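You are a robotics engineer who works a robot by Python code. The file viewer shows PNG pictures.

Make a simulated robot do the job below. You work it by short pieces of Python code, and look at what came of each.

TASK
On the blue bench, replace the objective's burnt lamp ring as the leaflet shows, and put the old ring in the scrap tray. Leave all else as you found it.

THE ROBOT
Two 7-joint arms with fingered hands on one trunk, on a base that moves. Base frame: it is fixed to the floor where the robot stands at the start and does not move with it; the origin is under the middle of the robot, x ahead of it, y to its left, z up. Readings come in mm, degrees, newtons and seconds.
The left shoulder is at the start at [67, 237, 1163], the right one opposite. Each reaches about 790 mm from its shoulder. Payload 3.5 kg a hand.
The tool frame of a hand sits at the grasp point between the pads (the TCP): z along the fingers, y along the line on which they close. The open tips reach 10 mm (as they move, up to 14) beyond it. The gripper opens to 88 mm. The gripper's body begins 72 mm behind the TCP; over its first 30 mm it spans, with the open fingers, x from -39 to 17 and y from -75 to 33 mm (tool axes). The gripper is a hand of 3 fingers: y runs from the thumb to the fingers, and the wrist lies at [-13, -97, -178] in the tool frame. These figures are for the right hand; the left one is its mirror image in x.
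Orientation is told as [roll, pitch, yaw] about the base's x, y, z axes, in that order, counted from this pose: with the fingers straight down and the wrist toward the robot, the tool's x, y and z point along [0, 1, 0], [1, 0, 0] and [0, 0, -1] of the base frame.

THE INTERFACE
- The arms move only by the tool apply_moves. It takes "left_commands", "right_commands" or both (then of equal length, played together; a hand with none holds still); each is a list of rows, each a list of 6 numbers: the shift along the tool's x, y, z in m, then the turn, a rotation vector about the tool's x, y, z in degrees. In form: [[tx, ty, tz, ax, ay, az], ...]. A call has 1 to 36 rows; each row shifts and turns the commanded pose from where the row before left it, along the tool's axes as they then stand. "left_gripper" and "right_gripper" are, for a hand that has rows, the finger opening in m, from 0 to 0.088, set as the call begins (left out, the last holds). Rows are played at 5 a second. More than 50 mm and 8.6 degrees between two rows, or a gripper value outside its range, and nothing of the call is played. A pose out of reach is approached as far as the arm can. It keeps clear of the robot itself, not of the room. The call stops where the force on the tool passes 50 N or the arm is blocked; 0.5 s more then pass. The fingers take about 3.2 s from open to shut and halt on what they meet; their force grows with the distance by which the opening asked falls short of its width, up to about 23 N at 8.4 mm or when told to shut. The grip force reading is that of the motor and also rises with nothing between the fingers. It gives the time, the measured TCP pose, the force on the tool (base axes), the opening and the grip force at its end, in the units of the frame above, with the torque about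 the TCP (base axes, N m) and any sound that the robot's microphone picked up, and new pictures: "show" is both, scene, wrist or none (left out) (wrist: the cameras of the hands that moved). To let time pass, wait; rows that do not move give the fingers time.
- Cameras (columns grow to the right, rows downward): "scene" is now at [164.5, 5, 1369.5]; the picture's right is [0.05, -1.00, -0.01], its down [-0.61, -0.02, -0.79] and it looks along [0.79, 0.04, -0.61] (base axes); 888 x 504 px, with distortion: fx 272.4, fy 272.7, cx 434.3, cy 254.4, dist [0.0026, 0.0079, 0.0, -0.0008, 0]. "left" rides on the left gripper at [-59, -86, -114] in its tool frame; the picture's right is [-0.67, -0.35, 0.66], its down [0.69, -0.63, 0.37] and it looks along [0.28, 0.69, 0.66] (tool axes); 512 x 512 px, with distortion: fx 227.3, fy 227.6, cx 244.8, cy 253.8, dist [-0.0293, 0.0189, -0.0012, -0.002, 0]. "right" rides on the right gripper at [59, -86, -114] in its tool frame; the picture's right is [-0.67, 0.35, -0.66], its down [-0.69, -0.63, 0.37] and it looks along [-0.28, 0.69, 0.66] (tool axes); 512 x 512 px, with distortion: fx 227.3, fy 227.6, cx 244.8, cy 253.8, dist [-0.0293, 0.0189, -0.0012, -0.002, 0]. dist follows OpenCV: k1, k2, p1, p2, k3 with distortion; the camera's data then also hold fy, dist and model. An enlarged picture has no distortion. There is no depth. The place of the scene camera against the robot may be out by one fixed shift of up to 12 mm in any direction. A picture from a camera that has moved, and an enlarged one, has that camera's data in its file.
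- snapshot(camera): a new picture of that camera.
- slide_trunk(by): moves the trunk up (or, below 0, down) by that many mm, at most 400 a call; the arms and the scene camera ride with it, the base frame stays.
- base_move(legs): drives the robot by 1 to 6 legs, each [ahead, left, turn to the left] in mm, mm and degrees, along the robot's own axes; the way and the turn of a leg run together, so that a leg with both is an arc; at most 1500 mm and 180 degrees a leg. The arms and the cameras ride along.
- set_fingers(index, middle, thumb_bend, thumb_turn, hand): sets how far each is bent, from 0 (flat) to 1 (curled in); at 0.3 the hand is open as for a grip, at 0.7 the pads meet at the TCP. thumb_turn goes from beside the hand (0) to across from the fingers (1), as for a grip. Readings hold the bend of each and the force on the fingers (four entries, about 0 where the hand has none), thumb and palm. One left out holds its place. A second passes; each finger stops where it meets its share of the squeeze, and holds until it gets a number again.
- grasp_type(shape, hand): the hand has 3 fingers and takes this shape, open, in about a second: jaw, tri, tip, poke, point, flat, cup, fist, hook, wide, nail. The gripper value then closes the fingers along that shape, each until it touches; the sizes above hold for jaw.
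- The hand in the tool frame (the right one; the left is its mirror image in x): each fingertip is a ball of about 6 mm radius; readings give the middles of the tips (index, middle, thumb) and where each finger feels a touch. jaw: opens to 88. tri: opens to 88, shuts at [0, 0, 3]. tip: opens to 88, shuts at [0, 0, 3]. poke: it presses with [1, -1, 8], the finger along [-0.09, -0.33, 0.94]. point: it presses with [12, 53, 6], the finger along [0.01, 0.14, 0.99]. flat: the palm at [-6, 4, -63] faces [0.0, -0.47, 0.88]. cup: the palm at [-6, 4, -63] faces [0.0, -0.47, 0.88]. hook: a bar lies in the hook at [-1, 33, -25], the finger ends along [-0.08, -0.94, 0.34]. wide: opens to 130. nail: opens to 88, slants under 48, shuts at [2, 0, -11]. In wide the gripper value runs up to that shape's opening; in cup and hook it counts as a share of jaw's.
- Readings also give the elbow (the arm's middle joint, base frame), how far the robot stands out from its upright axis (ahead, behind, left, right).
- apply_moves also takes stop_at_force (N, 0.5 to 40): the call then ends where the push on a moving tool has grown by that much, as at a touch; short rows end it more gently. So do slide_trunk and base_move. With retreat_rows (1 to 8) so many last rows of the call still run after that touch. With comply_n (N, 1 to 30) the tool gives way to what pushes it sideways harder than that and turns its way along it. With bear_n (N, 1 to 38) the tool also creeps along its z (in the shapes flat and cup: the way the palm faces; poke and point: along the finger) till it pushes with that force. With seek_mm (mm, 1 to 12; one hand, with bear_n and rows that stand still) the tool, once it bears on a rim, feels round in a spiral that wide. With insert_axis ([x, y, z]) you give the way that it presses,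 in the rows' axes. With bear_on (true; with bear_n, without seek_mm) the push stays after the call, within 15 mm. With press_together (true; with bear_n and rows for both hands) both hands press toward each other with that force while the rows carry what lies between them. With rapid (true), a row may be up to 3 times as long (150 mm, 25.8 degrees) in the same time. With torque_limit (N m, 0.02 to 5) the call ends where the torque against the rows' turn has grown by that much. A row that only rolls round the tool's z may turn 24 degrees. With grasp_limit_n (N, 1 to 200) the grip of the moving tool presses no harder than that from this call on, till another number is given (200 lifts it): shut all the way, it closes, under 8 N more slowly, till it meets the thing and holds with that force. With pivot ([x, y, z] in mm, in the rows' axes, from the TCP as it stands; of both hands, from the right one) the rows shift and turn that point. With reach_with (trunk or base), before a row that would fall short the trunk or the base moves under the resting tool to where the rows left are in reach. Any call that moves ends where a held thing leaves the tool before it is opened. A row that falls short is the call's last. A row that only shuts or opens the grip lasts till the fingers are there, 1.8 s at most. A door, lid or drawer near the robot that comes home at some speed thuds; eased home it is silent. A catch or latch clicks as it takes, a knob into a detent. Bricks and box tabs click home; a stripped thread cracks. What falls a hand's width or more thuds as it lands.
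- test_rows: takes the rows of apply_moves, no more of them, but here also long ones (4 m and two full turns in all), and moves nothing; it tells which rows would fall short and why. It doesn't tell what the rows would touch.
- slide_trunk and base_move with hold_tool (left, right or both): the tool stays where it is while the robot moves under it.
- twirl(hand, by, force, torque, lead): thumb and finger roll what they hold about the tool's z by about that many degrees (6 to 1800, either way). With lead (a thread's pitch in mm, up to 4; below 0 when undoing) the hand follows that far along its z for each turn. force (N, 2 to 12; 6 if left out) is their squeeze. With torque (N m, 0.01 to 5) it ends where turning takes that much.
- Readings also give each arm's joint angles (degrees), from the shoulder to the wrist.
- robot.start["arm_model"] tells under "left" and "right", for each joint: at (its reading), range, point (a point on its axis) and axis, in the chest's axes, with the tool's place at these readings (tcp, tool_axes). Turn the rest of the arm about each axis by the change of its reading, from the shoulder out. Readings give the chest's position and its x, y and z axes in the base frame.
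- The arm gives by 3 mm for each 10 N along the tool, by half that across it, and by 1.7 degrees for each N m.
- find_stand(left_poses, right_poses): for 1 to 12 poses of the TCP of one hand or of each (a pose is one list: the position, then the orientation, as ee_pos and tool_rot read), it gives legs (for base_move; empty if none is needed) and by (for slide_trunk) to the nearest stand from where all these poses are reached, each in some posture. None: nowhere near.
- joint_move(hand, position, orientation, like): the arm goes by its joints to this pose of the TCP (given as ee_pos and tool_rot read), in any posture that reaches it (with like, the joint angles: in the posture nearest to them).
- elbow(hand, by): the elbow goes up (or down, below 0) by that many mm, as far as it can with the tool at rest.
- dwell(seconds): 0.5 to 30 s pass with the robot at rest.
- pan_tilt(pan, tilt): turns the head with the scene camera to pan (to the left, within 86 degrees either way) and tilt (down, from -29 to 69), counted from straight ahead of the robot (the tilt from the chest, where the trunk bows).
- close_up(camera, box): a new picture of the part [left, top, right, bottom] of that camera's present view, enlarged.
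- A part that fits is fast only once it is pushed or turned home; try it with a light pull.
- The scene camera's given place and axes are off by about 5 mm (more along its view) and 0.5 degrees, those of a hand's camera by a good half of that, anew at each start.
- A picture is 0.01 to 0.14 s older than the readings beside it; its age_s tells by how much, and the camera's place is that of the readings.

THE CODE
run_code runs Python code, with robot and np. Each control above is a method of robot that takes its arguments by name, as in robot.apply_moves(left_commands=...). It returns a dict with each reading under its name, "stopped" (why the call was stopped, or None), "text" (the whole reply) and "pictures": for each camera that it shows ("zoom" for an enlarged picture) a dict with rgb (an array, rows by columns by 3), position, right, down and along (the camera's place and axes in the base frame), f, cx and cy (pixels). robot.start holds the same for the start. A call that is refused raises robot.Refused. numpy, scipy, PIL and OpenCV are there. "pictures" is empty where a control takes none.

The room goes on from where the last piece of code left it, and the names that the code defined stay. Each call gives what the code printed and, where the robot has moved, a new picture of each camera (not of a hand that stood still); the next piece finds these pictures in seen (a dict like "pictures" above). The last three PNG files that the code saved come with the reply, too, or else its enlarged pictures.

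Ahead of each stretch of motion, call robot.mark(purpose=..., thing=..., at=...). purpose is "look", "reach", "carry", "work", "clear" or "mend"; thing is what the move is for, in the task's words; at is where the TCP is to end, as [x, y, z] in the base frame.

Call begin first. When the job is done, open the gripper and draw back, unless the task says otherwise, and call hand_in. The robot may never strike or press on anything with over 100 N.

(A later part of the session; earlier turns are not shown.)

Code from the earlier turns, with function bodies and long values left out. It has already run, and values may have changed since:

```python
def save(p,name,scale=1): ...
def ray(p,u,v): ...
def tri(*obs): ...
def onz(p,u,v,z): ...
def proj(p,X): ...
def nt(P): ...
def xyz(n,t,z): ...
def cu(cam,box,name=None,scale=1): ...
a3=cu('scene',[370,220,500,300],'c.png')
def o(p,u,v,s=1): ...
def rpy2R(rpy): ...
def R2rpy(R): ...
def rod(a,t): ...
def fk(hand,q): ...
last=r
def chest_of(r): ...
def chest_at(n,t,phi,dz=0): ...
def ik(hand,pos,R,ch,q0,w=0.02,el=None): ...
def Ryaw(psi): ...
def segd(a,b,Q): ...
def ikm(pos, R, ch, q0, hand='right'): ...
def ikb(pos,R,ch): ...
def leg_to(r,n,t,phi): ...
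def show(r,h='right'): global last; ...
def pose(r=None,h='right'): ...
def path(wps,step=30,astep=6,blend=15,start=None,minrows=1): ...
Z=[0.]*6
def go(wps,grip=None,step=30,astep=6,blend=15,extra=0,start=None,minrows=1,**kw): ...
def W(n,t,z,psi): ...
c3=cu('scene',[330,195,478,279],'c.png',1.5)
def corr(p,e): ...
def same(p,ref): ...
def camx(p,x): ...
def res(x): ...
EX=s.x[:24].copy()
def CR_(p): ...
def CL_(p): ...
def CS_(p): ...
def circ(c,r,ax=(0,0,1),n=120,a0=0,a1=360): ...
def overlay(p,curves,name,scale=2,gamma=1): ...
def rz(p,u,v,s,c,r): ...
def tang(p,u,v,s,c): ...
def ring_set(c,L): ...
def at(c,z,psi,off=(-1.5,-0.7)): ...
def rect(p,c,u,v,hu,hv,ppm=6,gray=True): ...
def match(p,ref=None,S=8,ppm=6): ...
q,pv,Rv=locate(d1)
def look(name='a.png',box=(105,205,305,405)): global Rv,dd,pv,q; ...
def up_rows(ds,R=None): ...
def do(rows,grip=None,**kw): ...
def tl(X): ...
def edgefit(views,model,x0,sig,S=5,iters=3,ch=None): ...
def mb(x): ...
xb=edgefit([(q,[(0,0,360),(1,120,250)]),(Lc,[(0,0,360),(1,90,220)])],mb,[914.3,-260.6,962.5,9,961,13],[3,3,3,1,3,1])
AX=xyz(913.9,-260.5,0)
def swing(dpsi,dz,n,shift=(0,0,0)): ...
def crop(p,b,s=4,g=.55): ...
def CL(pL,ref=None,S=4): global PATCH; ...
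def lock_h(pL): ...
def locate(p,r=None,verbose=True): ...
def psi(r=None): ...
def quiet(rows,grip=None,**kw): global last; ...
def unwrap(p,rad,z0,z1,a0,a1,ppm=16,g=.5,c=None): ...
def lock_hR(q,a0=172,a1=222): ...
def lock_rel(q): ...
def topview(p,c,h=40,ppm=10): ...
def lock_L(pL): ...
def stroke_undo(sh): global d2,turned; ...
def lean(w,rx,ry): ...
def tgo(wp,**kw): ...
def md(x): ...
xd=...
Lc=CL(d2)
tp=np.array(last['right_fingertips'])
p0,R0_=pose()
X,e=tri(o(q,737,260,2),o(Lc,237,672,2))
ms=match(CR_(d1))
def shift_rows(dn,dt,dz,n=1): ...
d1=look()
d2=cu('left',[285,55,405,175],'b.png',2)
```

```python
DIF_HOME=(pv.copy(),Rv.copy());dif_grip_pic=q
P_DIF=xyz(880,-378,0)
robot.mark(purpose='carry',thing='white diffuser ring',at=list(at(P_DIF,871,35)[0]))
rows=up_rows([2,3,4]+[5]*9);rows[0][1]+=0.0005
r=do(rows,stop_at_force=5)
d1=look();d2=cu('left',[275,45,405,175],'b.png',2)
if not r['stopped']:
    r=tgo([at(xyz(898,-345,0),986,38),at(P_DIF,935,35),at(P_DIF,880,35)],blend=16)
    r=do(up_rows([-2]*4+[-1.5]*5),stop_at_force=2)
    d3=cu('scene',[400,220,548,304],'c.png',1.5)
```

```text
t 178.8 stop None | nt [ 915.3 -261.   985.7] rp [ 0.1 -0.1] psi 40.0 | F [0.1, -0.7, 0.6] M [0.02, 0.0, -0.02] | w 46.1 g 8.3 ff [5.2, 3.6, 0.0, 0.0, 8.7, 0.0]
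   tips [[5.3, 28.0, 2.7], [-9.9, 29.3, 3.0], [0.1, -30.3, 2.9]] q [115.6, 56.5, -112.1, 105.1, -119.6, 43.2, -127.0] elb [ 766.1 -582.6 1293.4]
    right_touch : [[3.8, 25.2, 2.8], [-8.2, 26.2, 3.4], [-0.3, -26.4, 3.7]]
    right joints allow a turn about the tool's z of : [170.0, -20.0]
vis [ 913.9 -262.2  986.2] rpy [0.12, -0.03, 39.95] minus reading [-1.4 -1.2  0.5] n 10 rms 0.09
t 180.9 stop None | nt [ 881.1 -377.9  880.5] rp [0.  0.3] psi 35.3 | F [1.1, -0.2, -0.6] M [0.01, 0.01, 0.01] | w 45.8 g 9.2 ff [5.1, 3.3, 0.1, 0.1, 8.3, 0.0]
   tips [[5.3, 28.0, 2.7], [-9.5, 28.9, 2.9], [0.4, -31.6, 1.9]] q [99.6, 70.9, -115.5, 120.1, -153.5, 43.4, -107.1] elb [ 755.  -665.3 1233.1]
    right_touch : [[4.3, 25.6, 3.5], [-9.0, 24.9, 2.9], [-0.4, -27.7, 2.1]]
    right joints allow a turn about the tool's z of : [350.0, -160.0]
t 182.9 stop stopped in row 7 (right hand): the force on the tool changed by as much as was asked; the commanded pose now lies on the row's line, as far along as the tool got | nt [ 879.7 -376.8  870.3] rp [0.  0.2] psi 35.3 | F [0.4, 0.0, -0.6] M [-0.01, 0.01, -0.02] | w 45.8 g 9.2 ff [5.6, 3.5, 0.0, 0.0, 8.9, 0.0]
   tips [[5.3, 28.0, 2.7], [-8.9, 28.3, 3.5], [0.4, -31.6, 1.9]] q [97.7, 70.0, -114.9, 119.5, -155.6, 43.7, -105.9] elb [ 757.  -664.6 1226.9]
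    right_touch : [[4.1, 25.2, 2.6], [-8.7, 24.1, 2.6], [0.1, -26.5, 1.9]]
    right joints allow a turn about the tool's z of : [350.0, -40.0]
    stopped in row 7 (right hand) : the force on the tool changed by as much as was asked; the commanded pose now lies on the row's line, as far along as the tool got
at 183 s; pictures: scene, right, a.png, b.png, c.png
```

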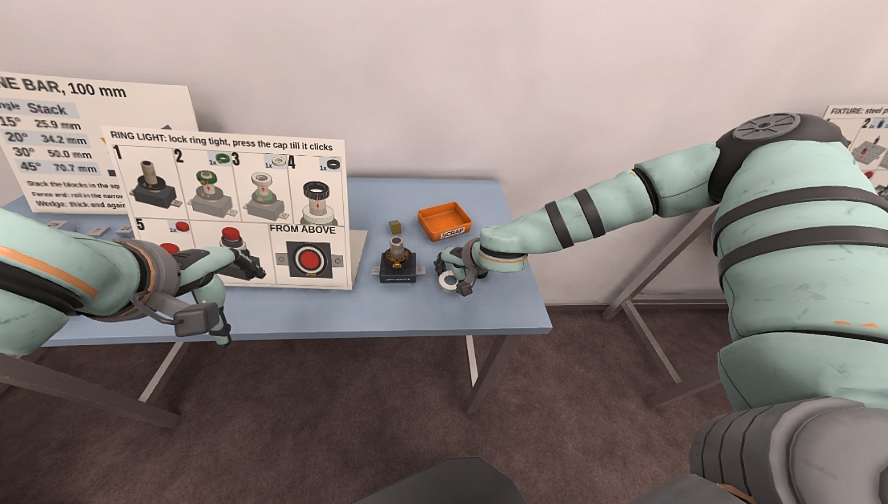

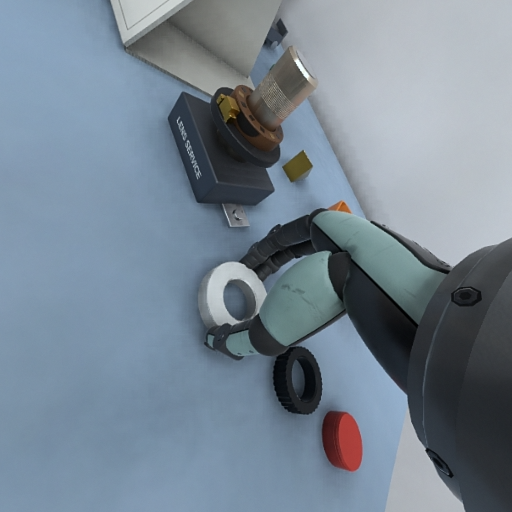

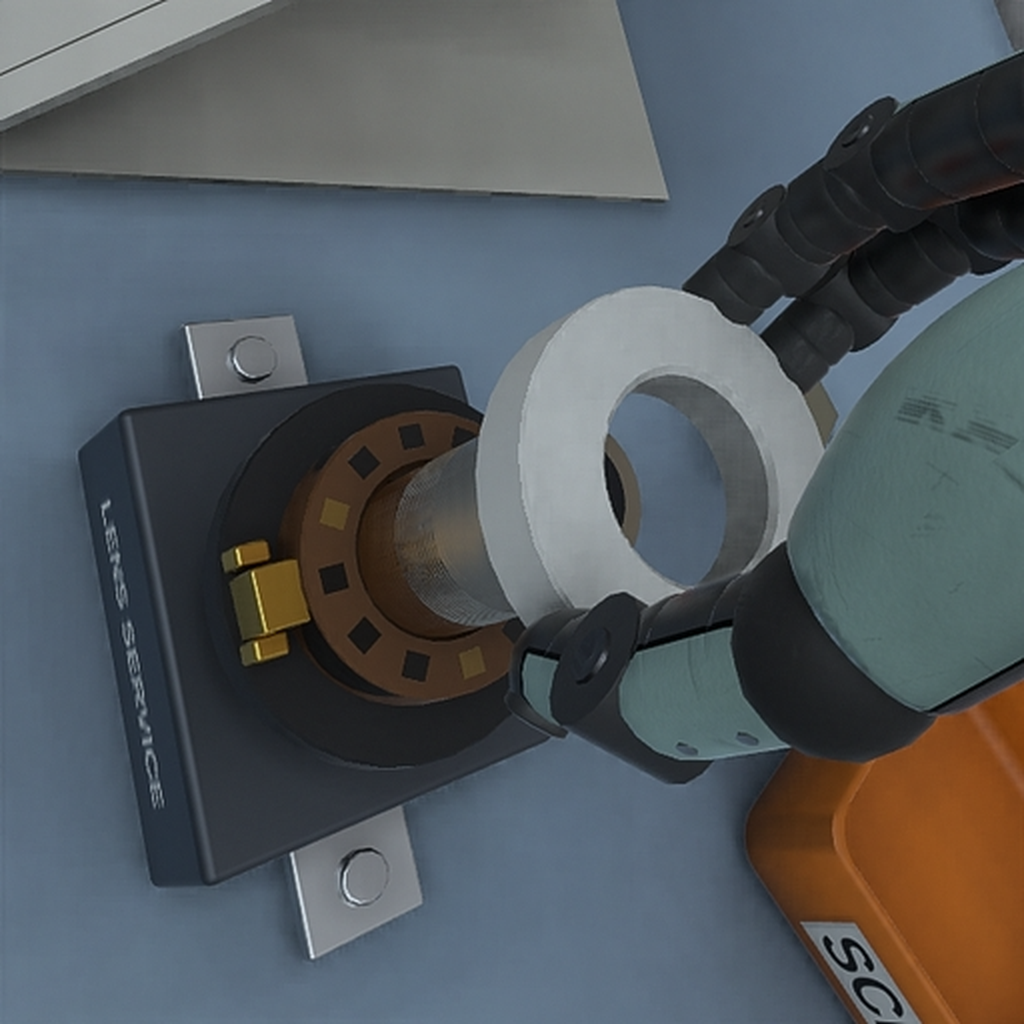

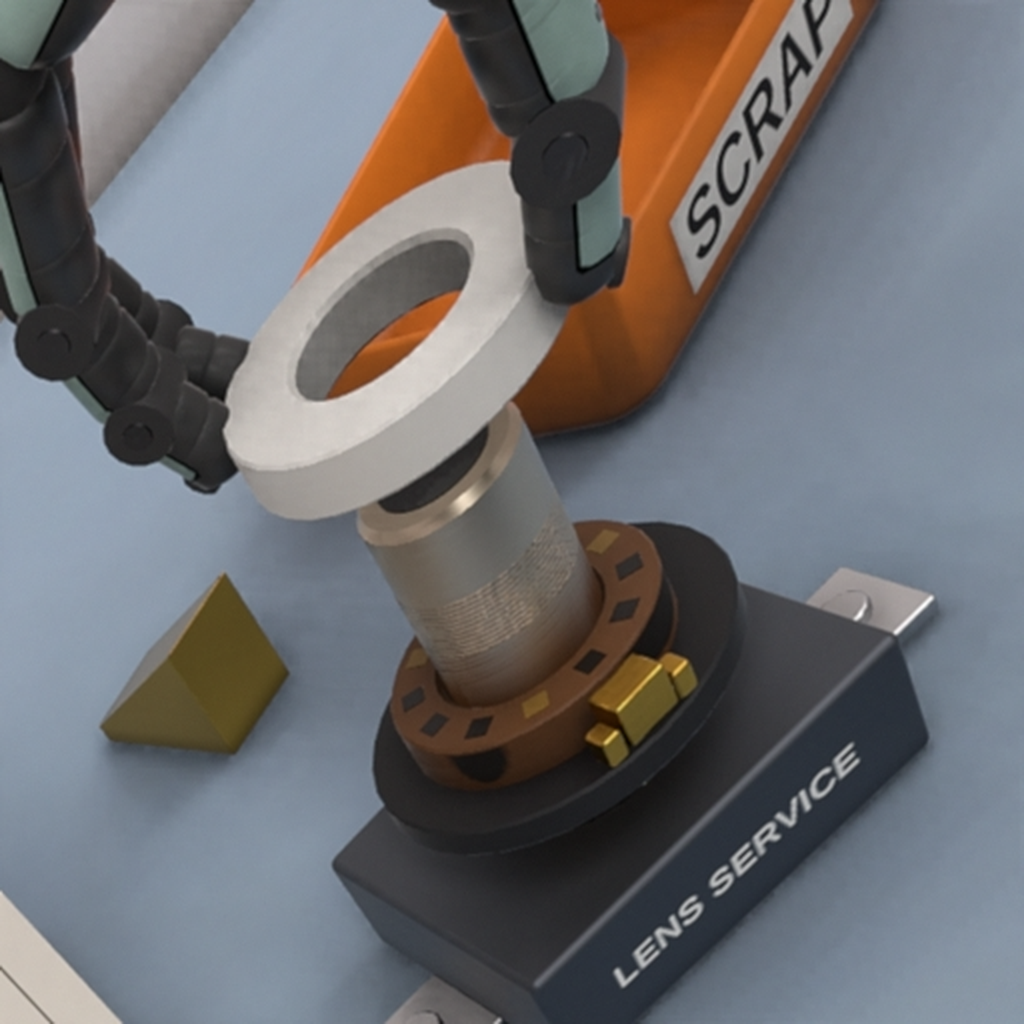

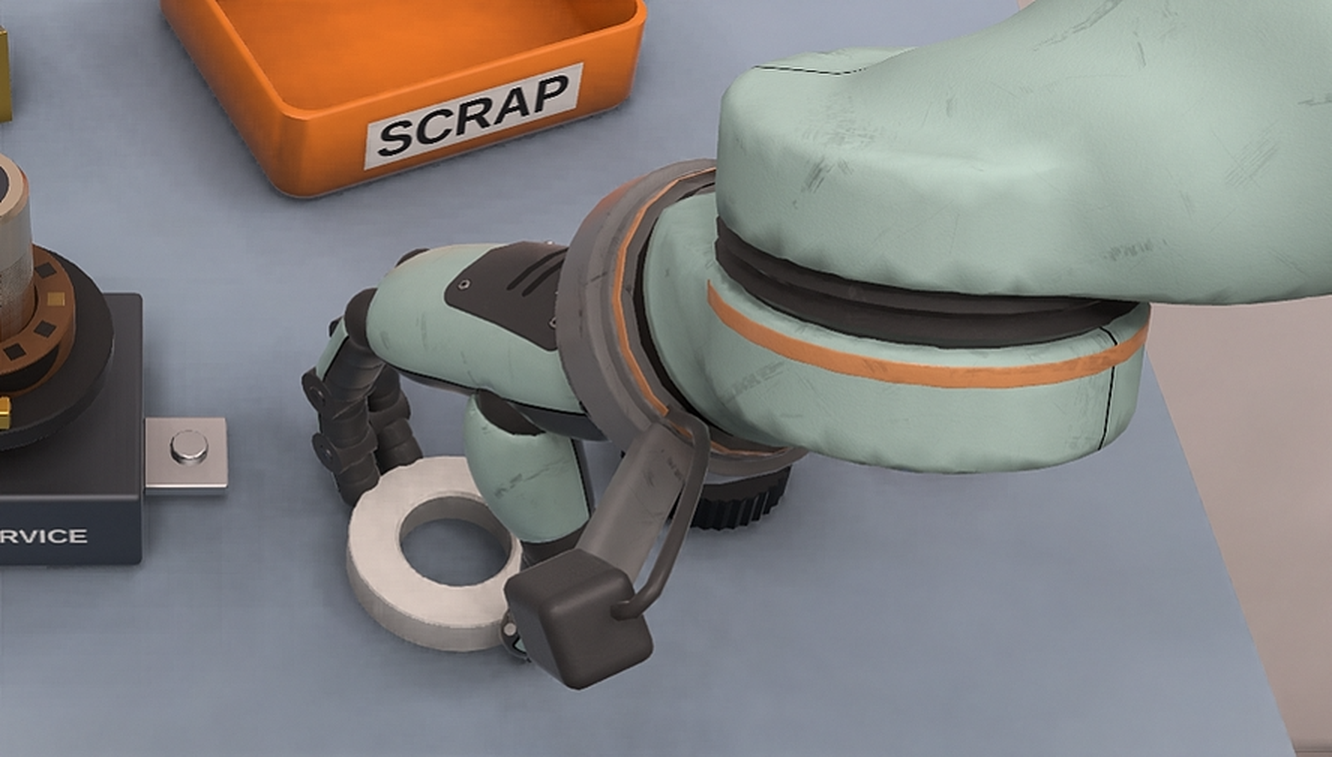

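```python
DIF_DROP=pose();dif_up_R=q;dif_up_L=d2
robot.mark(purpose='clear',thing='white diffuser ring',at=list(at(P_DIF,910,35)[0]))
r=quiet([Z],grip=62)
robot.mark(purpose='reach',thing='burnt lamp ring',at=list(at(AX,922,48)[0]))
r=tgo([at(P_DIF,950,35),at(xyz(892,-335,0),988,40),at(AX,988,48),at(AX,945,48,(-1.5,0))],blend=14,extra=1)
d1=look();print(tl(np.r_[AX[:2],918]))
d3=cu('scene',[370,180,518,264],'c.png',1.5)
```

```text
t 184.6  [ 879.8 -376.5  869.9] psi 35.3 F [0.06, 0.0, 0.06] Mz -0.01 ff [0.0, 0.4, 0.0, 0.0, 0.0, 0.0] [None, [-5.8, 37.4, 10.0], None] 
t 187.3 stop None | nt [ 913.  -258.   943.2] rp [0.2 0. ] psi 47.6 | F [-0.4, 0.4, 0.5] M [-0.02, -0.01, 0.0] | w 61.0 g 0.1 ff [0.0, 0.0, 0.1, 0.0, 0.1, 0.0]
   tips [[5.6, 36.2, 2.6], [-8.9, 36.7, 2.7], [0.8, -38.1, 2.6]] q [110.3, 54.8, -112.6, 103.2, -120.6, 35.6, -130.6] elb [ 779.2 -575.1 1269.1]
    right joints allow a turn about the tool's z of : [180.0, -10.0]
vis [ 911.  -259.1  943.3] rpy [0.22, 0.16, 47.66] minus reading [-2.1 -1.1  0.1] n 8 rms 0.53
[-3.2  1.  25.3]
at 187 s; pictures: scene, right, a.png, c.png
```

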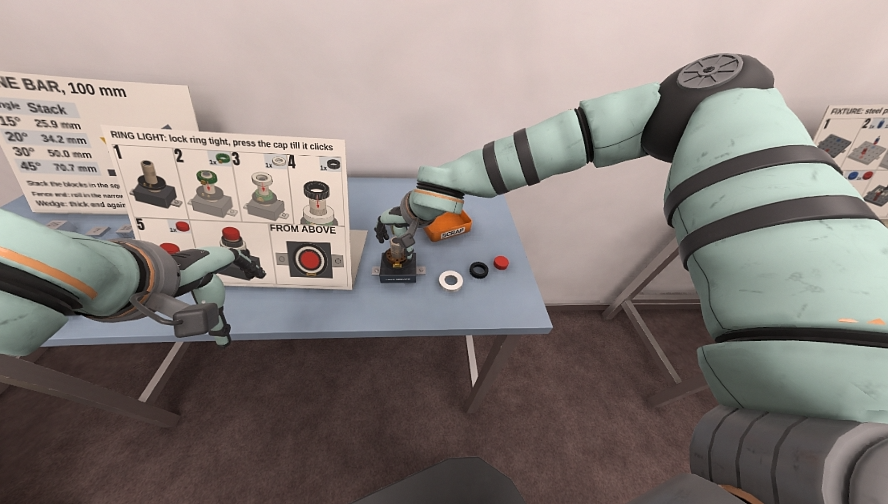

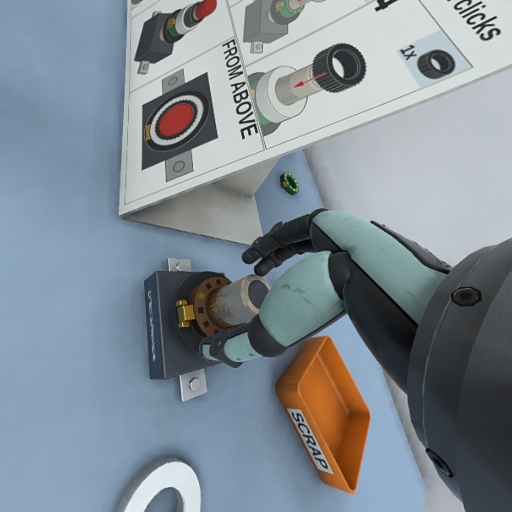

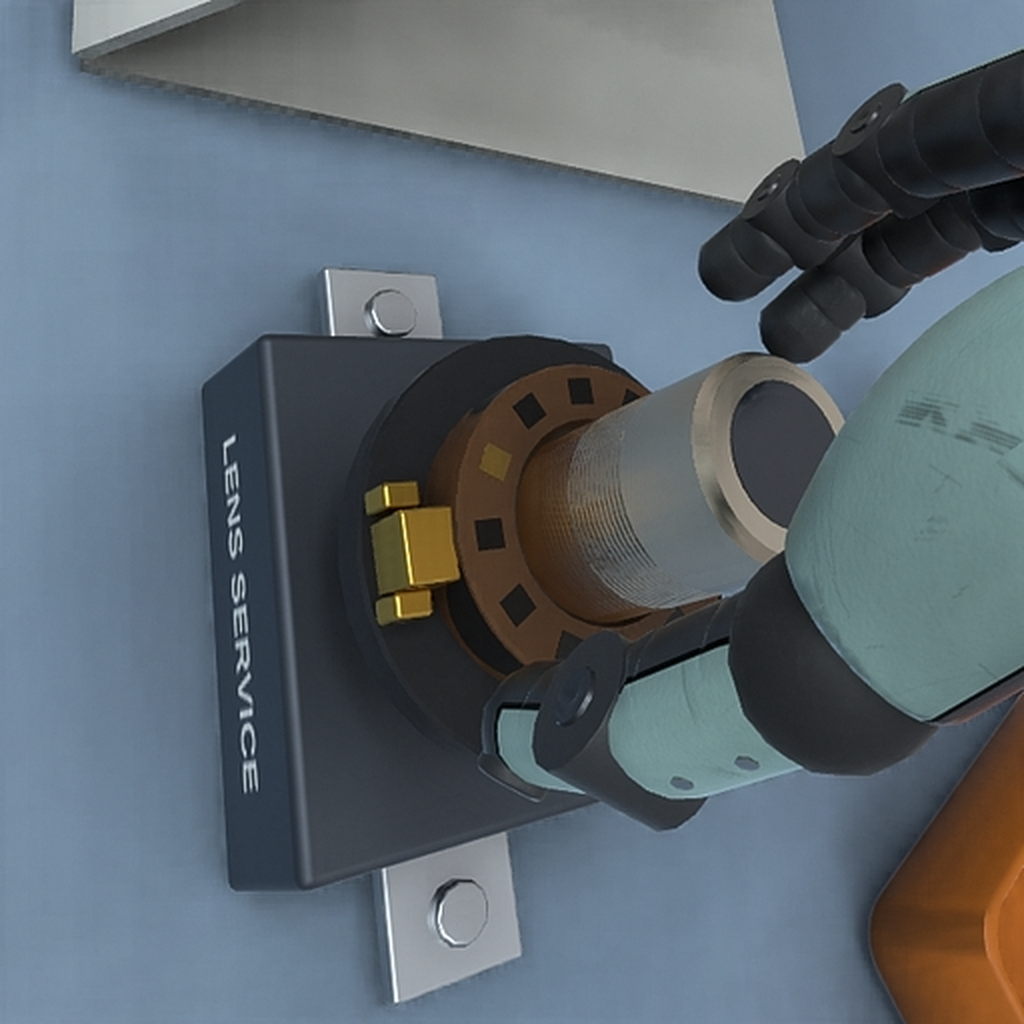

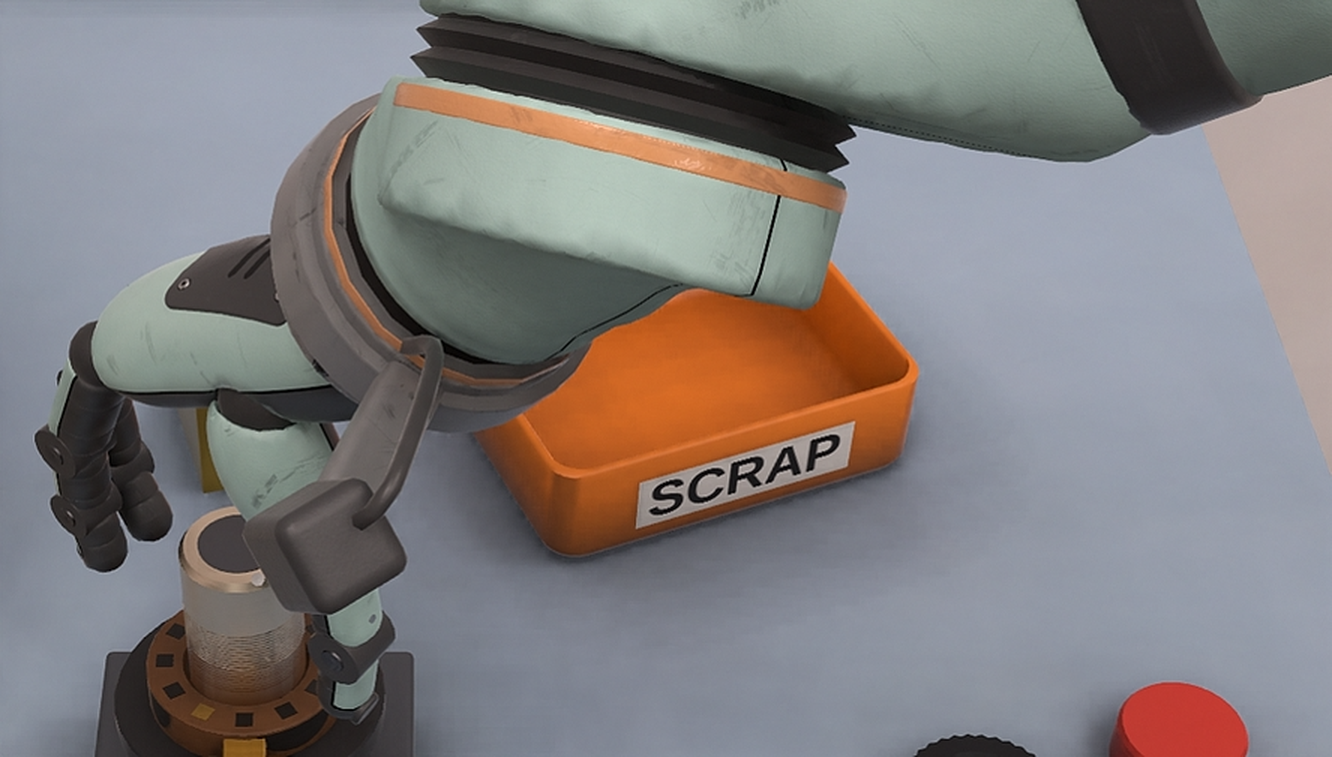

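```python
R5=corr(CR_(seen['right']),locate.e)
for a,b in [((597,196),(277,383)),((822,143),(353,491)),((728,47),(370,409)),((526,88),(328,338))]:
    X,e=tri((corr(a3,EX[12:18]),*a),(R5,*b));print('tray rim',nt(X),e)
r=do(shift_rows(1.3,-0.5,-20.8,5),grip=57,stop_at_force=2)
d1=look();e=tl(np.r_[AX[:2],918]);print(e)
d2=cu('left',[285,55,405,175],'b.png',2)
```

```text
tray rim [ 982.  -334.2  906.6] [9.4, 9.4]
tray rim [1061.8 -448.8  893.5] [0.9, 0.9]
tray rim [1152.8 -408.9  891.6] [0.6, 0.6]
tray rim [1081.5 -305.8  904.6] [2.1, 2.1]
t 188.6 stop None | nt [ 915.8 -259.9  922.9] rp [0.2 0. ] psi 47.6 | F [0.6, 0.1, 0.0] M [0.02, 0.04, -0.01] | w 57.1 g 0.0 ff [0.0, 0.0, 0.0, 0.1, 0.0, 0.1]
   tips [[5.0, 35.1, 4.3], [-8.6, 35.3, 3.5], [-0.4, -35.1, 2.9]] q [107.4, 53.9, -112.4, 102.1, -124.1, 34.6, -128.3] elb [ 781.9 -575.  1252.6]
    right joints allow a turn about the tool's z of : [170.0, -10.0]
vis [ 914.9 -261.2  923.7] rpy [0.18, 0.29, 47.54] minus reading [-1.  -1.3  0.8] n 6 rms 0.57
[ 1.2 -0.1  5.7]
at 189 s; pictures: scene, right, a.png, b.png
```

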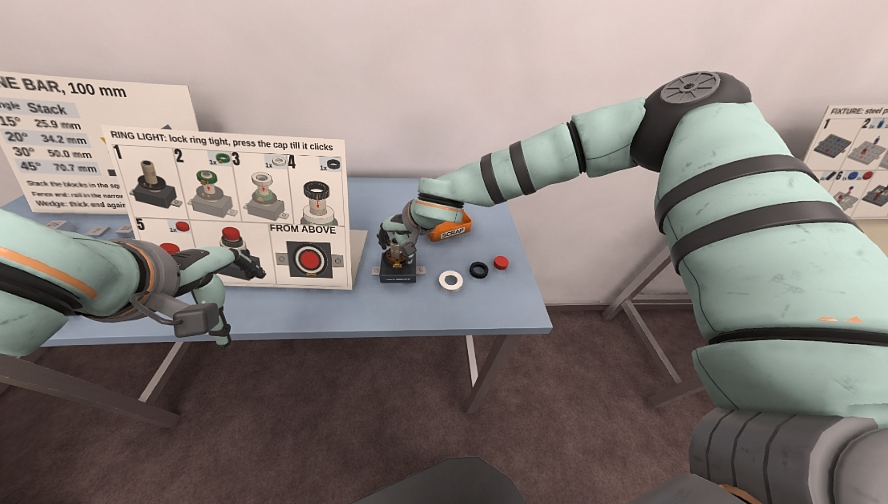

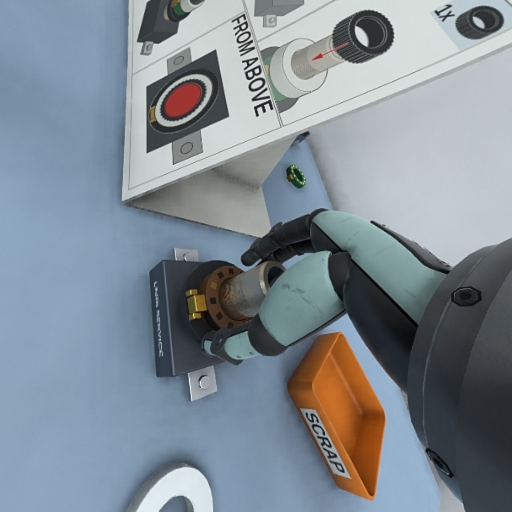

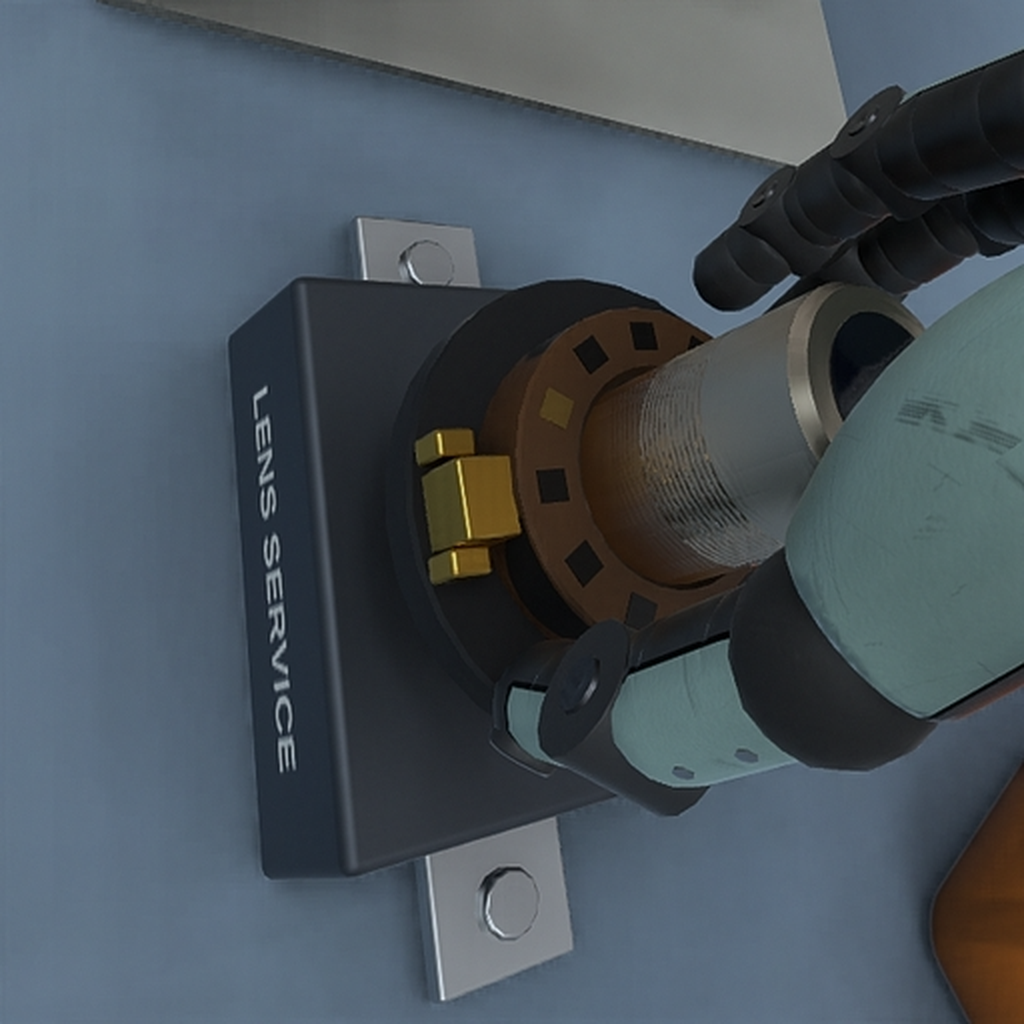

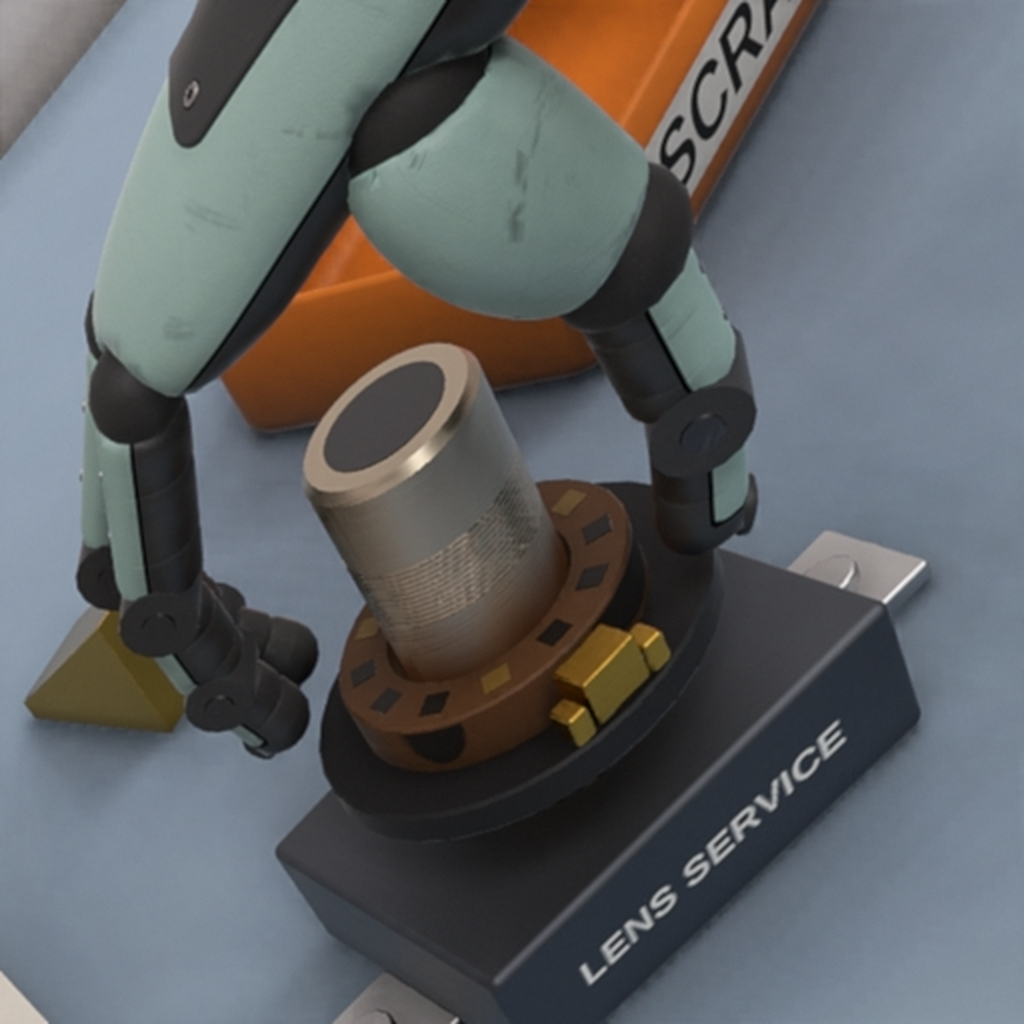

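```python
TR=np.array([onz(*o(CS_(c3),u,v,1.5),892) for u,v in [(786,143),(1130,56),(1284,240),(918,350)]]);print([nt(p) for p in TR],nt(TR.mean(0)))
old_home_R=q;old_home_L=CL(d2)
r=do(shift_rows(-1.0,0.8,-1.0)+[Z]*4,grip=0,grasp_limit_n=9)
d1=look('c.png');print(tl(np.r_[AX[:2],918]));OLD_HOME=(pv.copy(),Rv.copy());old_grip_pic=q
robot.mark(purpose='carry',thing='burnt lamp ring to the scrap tray',at=list(np.r_[TR.mean(0)[:2],874]))
r=do(up_rows([2,3,4]+[5]*11),stop_at_force=6)
d1=look();d2=cu('left',[275,45,405,175],'b.png',2)
```

```text
[array([1103.2, -303.3,  892. ]), array([1150.9, -413. ,  892. ]), array([1060.7, -450.3,  892. ]), array([1011. , -340.4,  892. ])] [1081.5 -376.8  892. ]
t 190.0 stop None | nt [ 912.5 -258.5  921.3] rp [0.3 0. ] psi 47.6 | F [0.2, 0.9, 0.8] M [-0.03, -0.03, 0.04] | w 40.9 g 9.3 ff [5.0, 3.3, 0.0, 0.0, 7.7, 0.0]
   tips [[5.2, 26.0, 3.2], [-9.7, 27.2, 3.2], [0.3, -27.8, 3.5]] q [107.1, 53.8, -112.3, 102.3, -125.0, 34.8, -127.6] elb [ 776.6 -574.4 1252.5]
    left_mean force : [-0.02, 0.06, -0.02]
    right_mean force : [0.1, 0.77, 0.16]
    right_touch : [[3.2, 23.3, 3.0], [-8.6, 22.5, 2.6], [0.3, -22.6, 3.1]]
    right joints allow a turn about the tool's z of : [170.0, -10.0]
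vis [ 912.  -259.3  922.1] rpy [0.35, 0.26, 47.63] minus reading [-0.5 -0.8  0.8] n 5 rms 0.22
[-2.3  0.4  4.1]
t 193.3 stop None | nt [ 913.6 -258.2  986.7] rp [ 0.3 -0.1] psi 47.6 | F [-0.7, 0.1, -0.4] M [-0.01, 0.0, 0.02] | w 39.8 g 8.9 ff [4.5, 3.5, 0.1, 0.1, 8.3, 0.0]
   tips [[5.5, 24.9, 3.4], [-10.3, 25.7, 2.7], [-1.5, -27.7, 3.3]] q [115.4, 57.4, -111.9, 104.0, -111.4, 38.2, -138.6] elb [ 768.4 -586.1 1289.5]
    right_touch : [[4.0, 22.1, 2.7], [-9.1, 21.6, 2.1], [-1.7, -23.7, 3.4]]
    right joints allow a turn about the tool's z of : [180.0, -10.0]
vis [ 912.5 -259.5  987.5] rpy [0.24, -0.06, 47.58] minus reading [-1.1 -1.3  0.8] n 10 rms 0.24
at 193 s; pictures: scene, right, c.png, a.png, b.png
```

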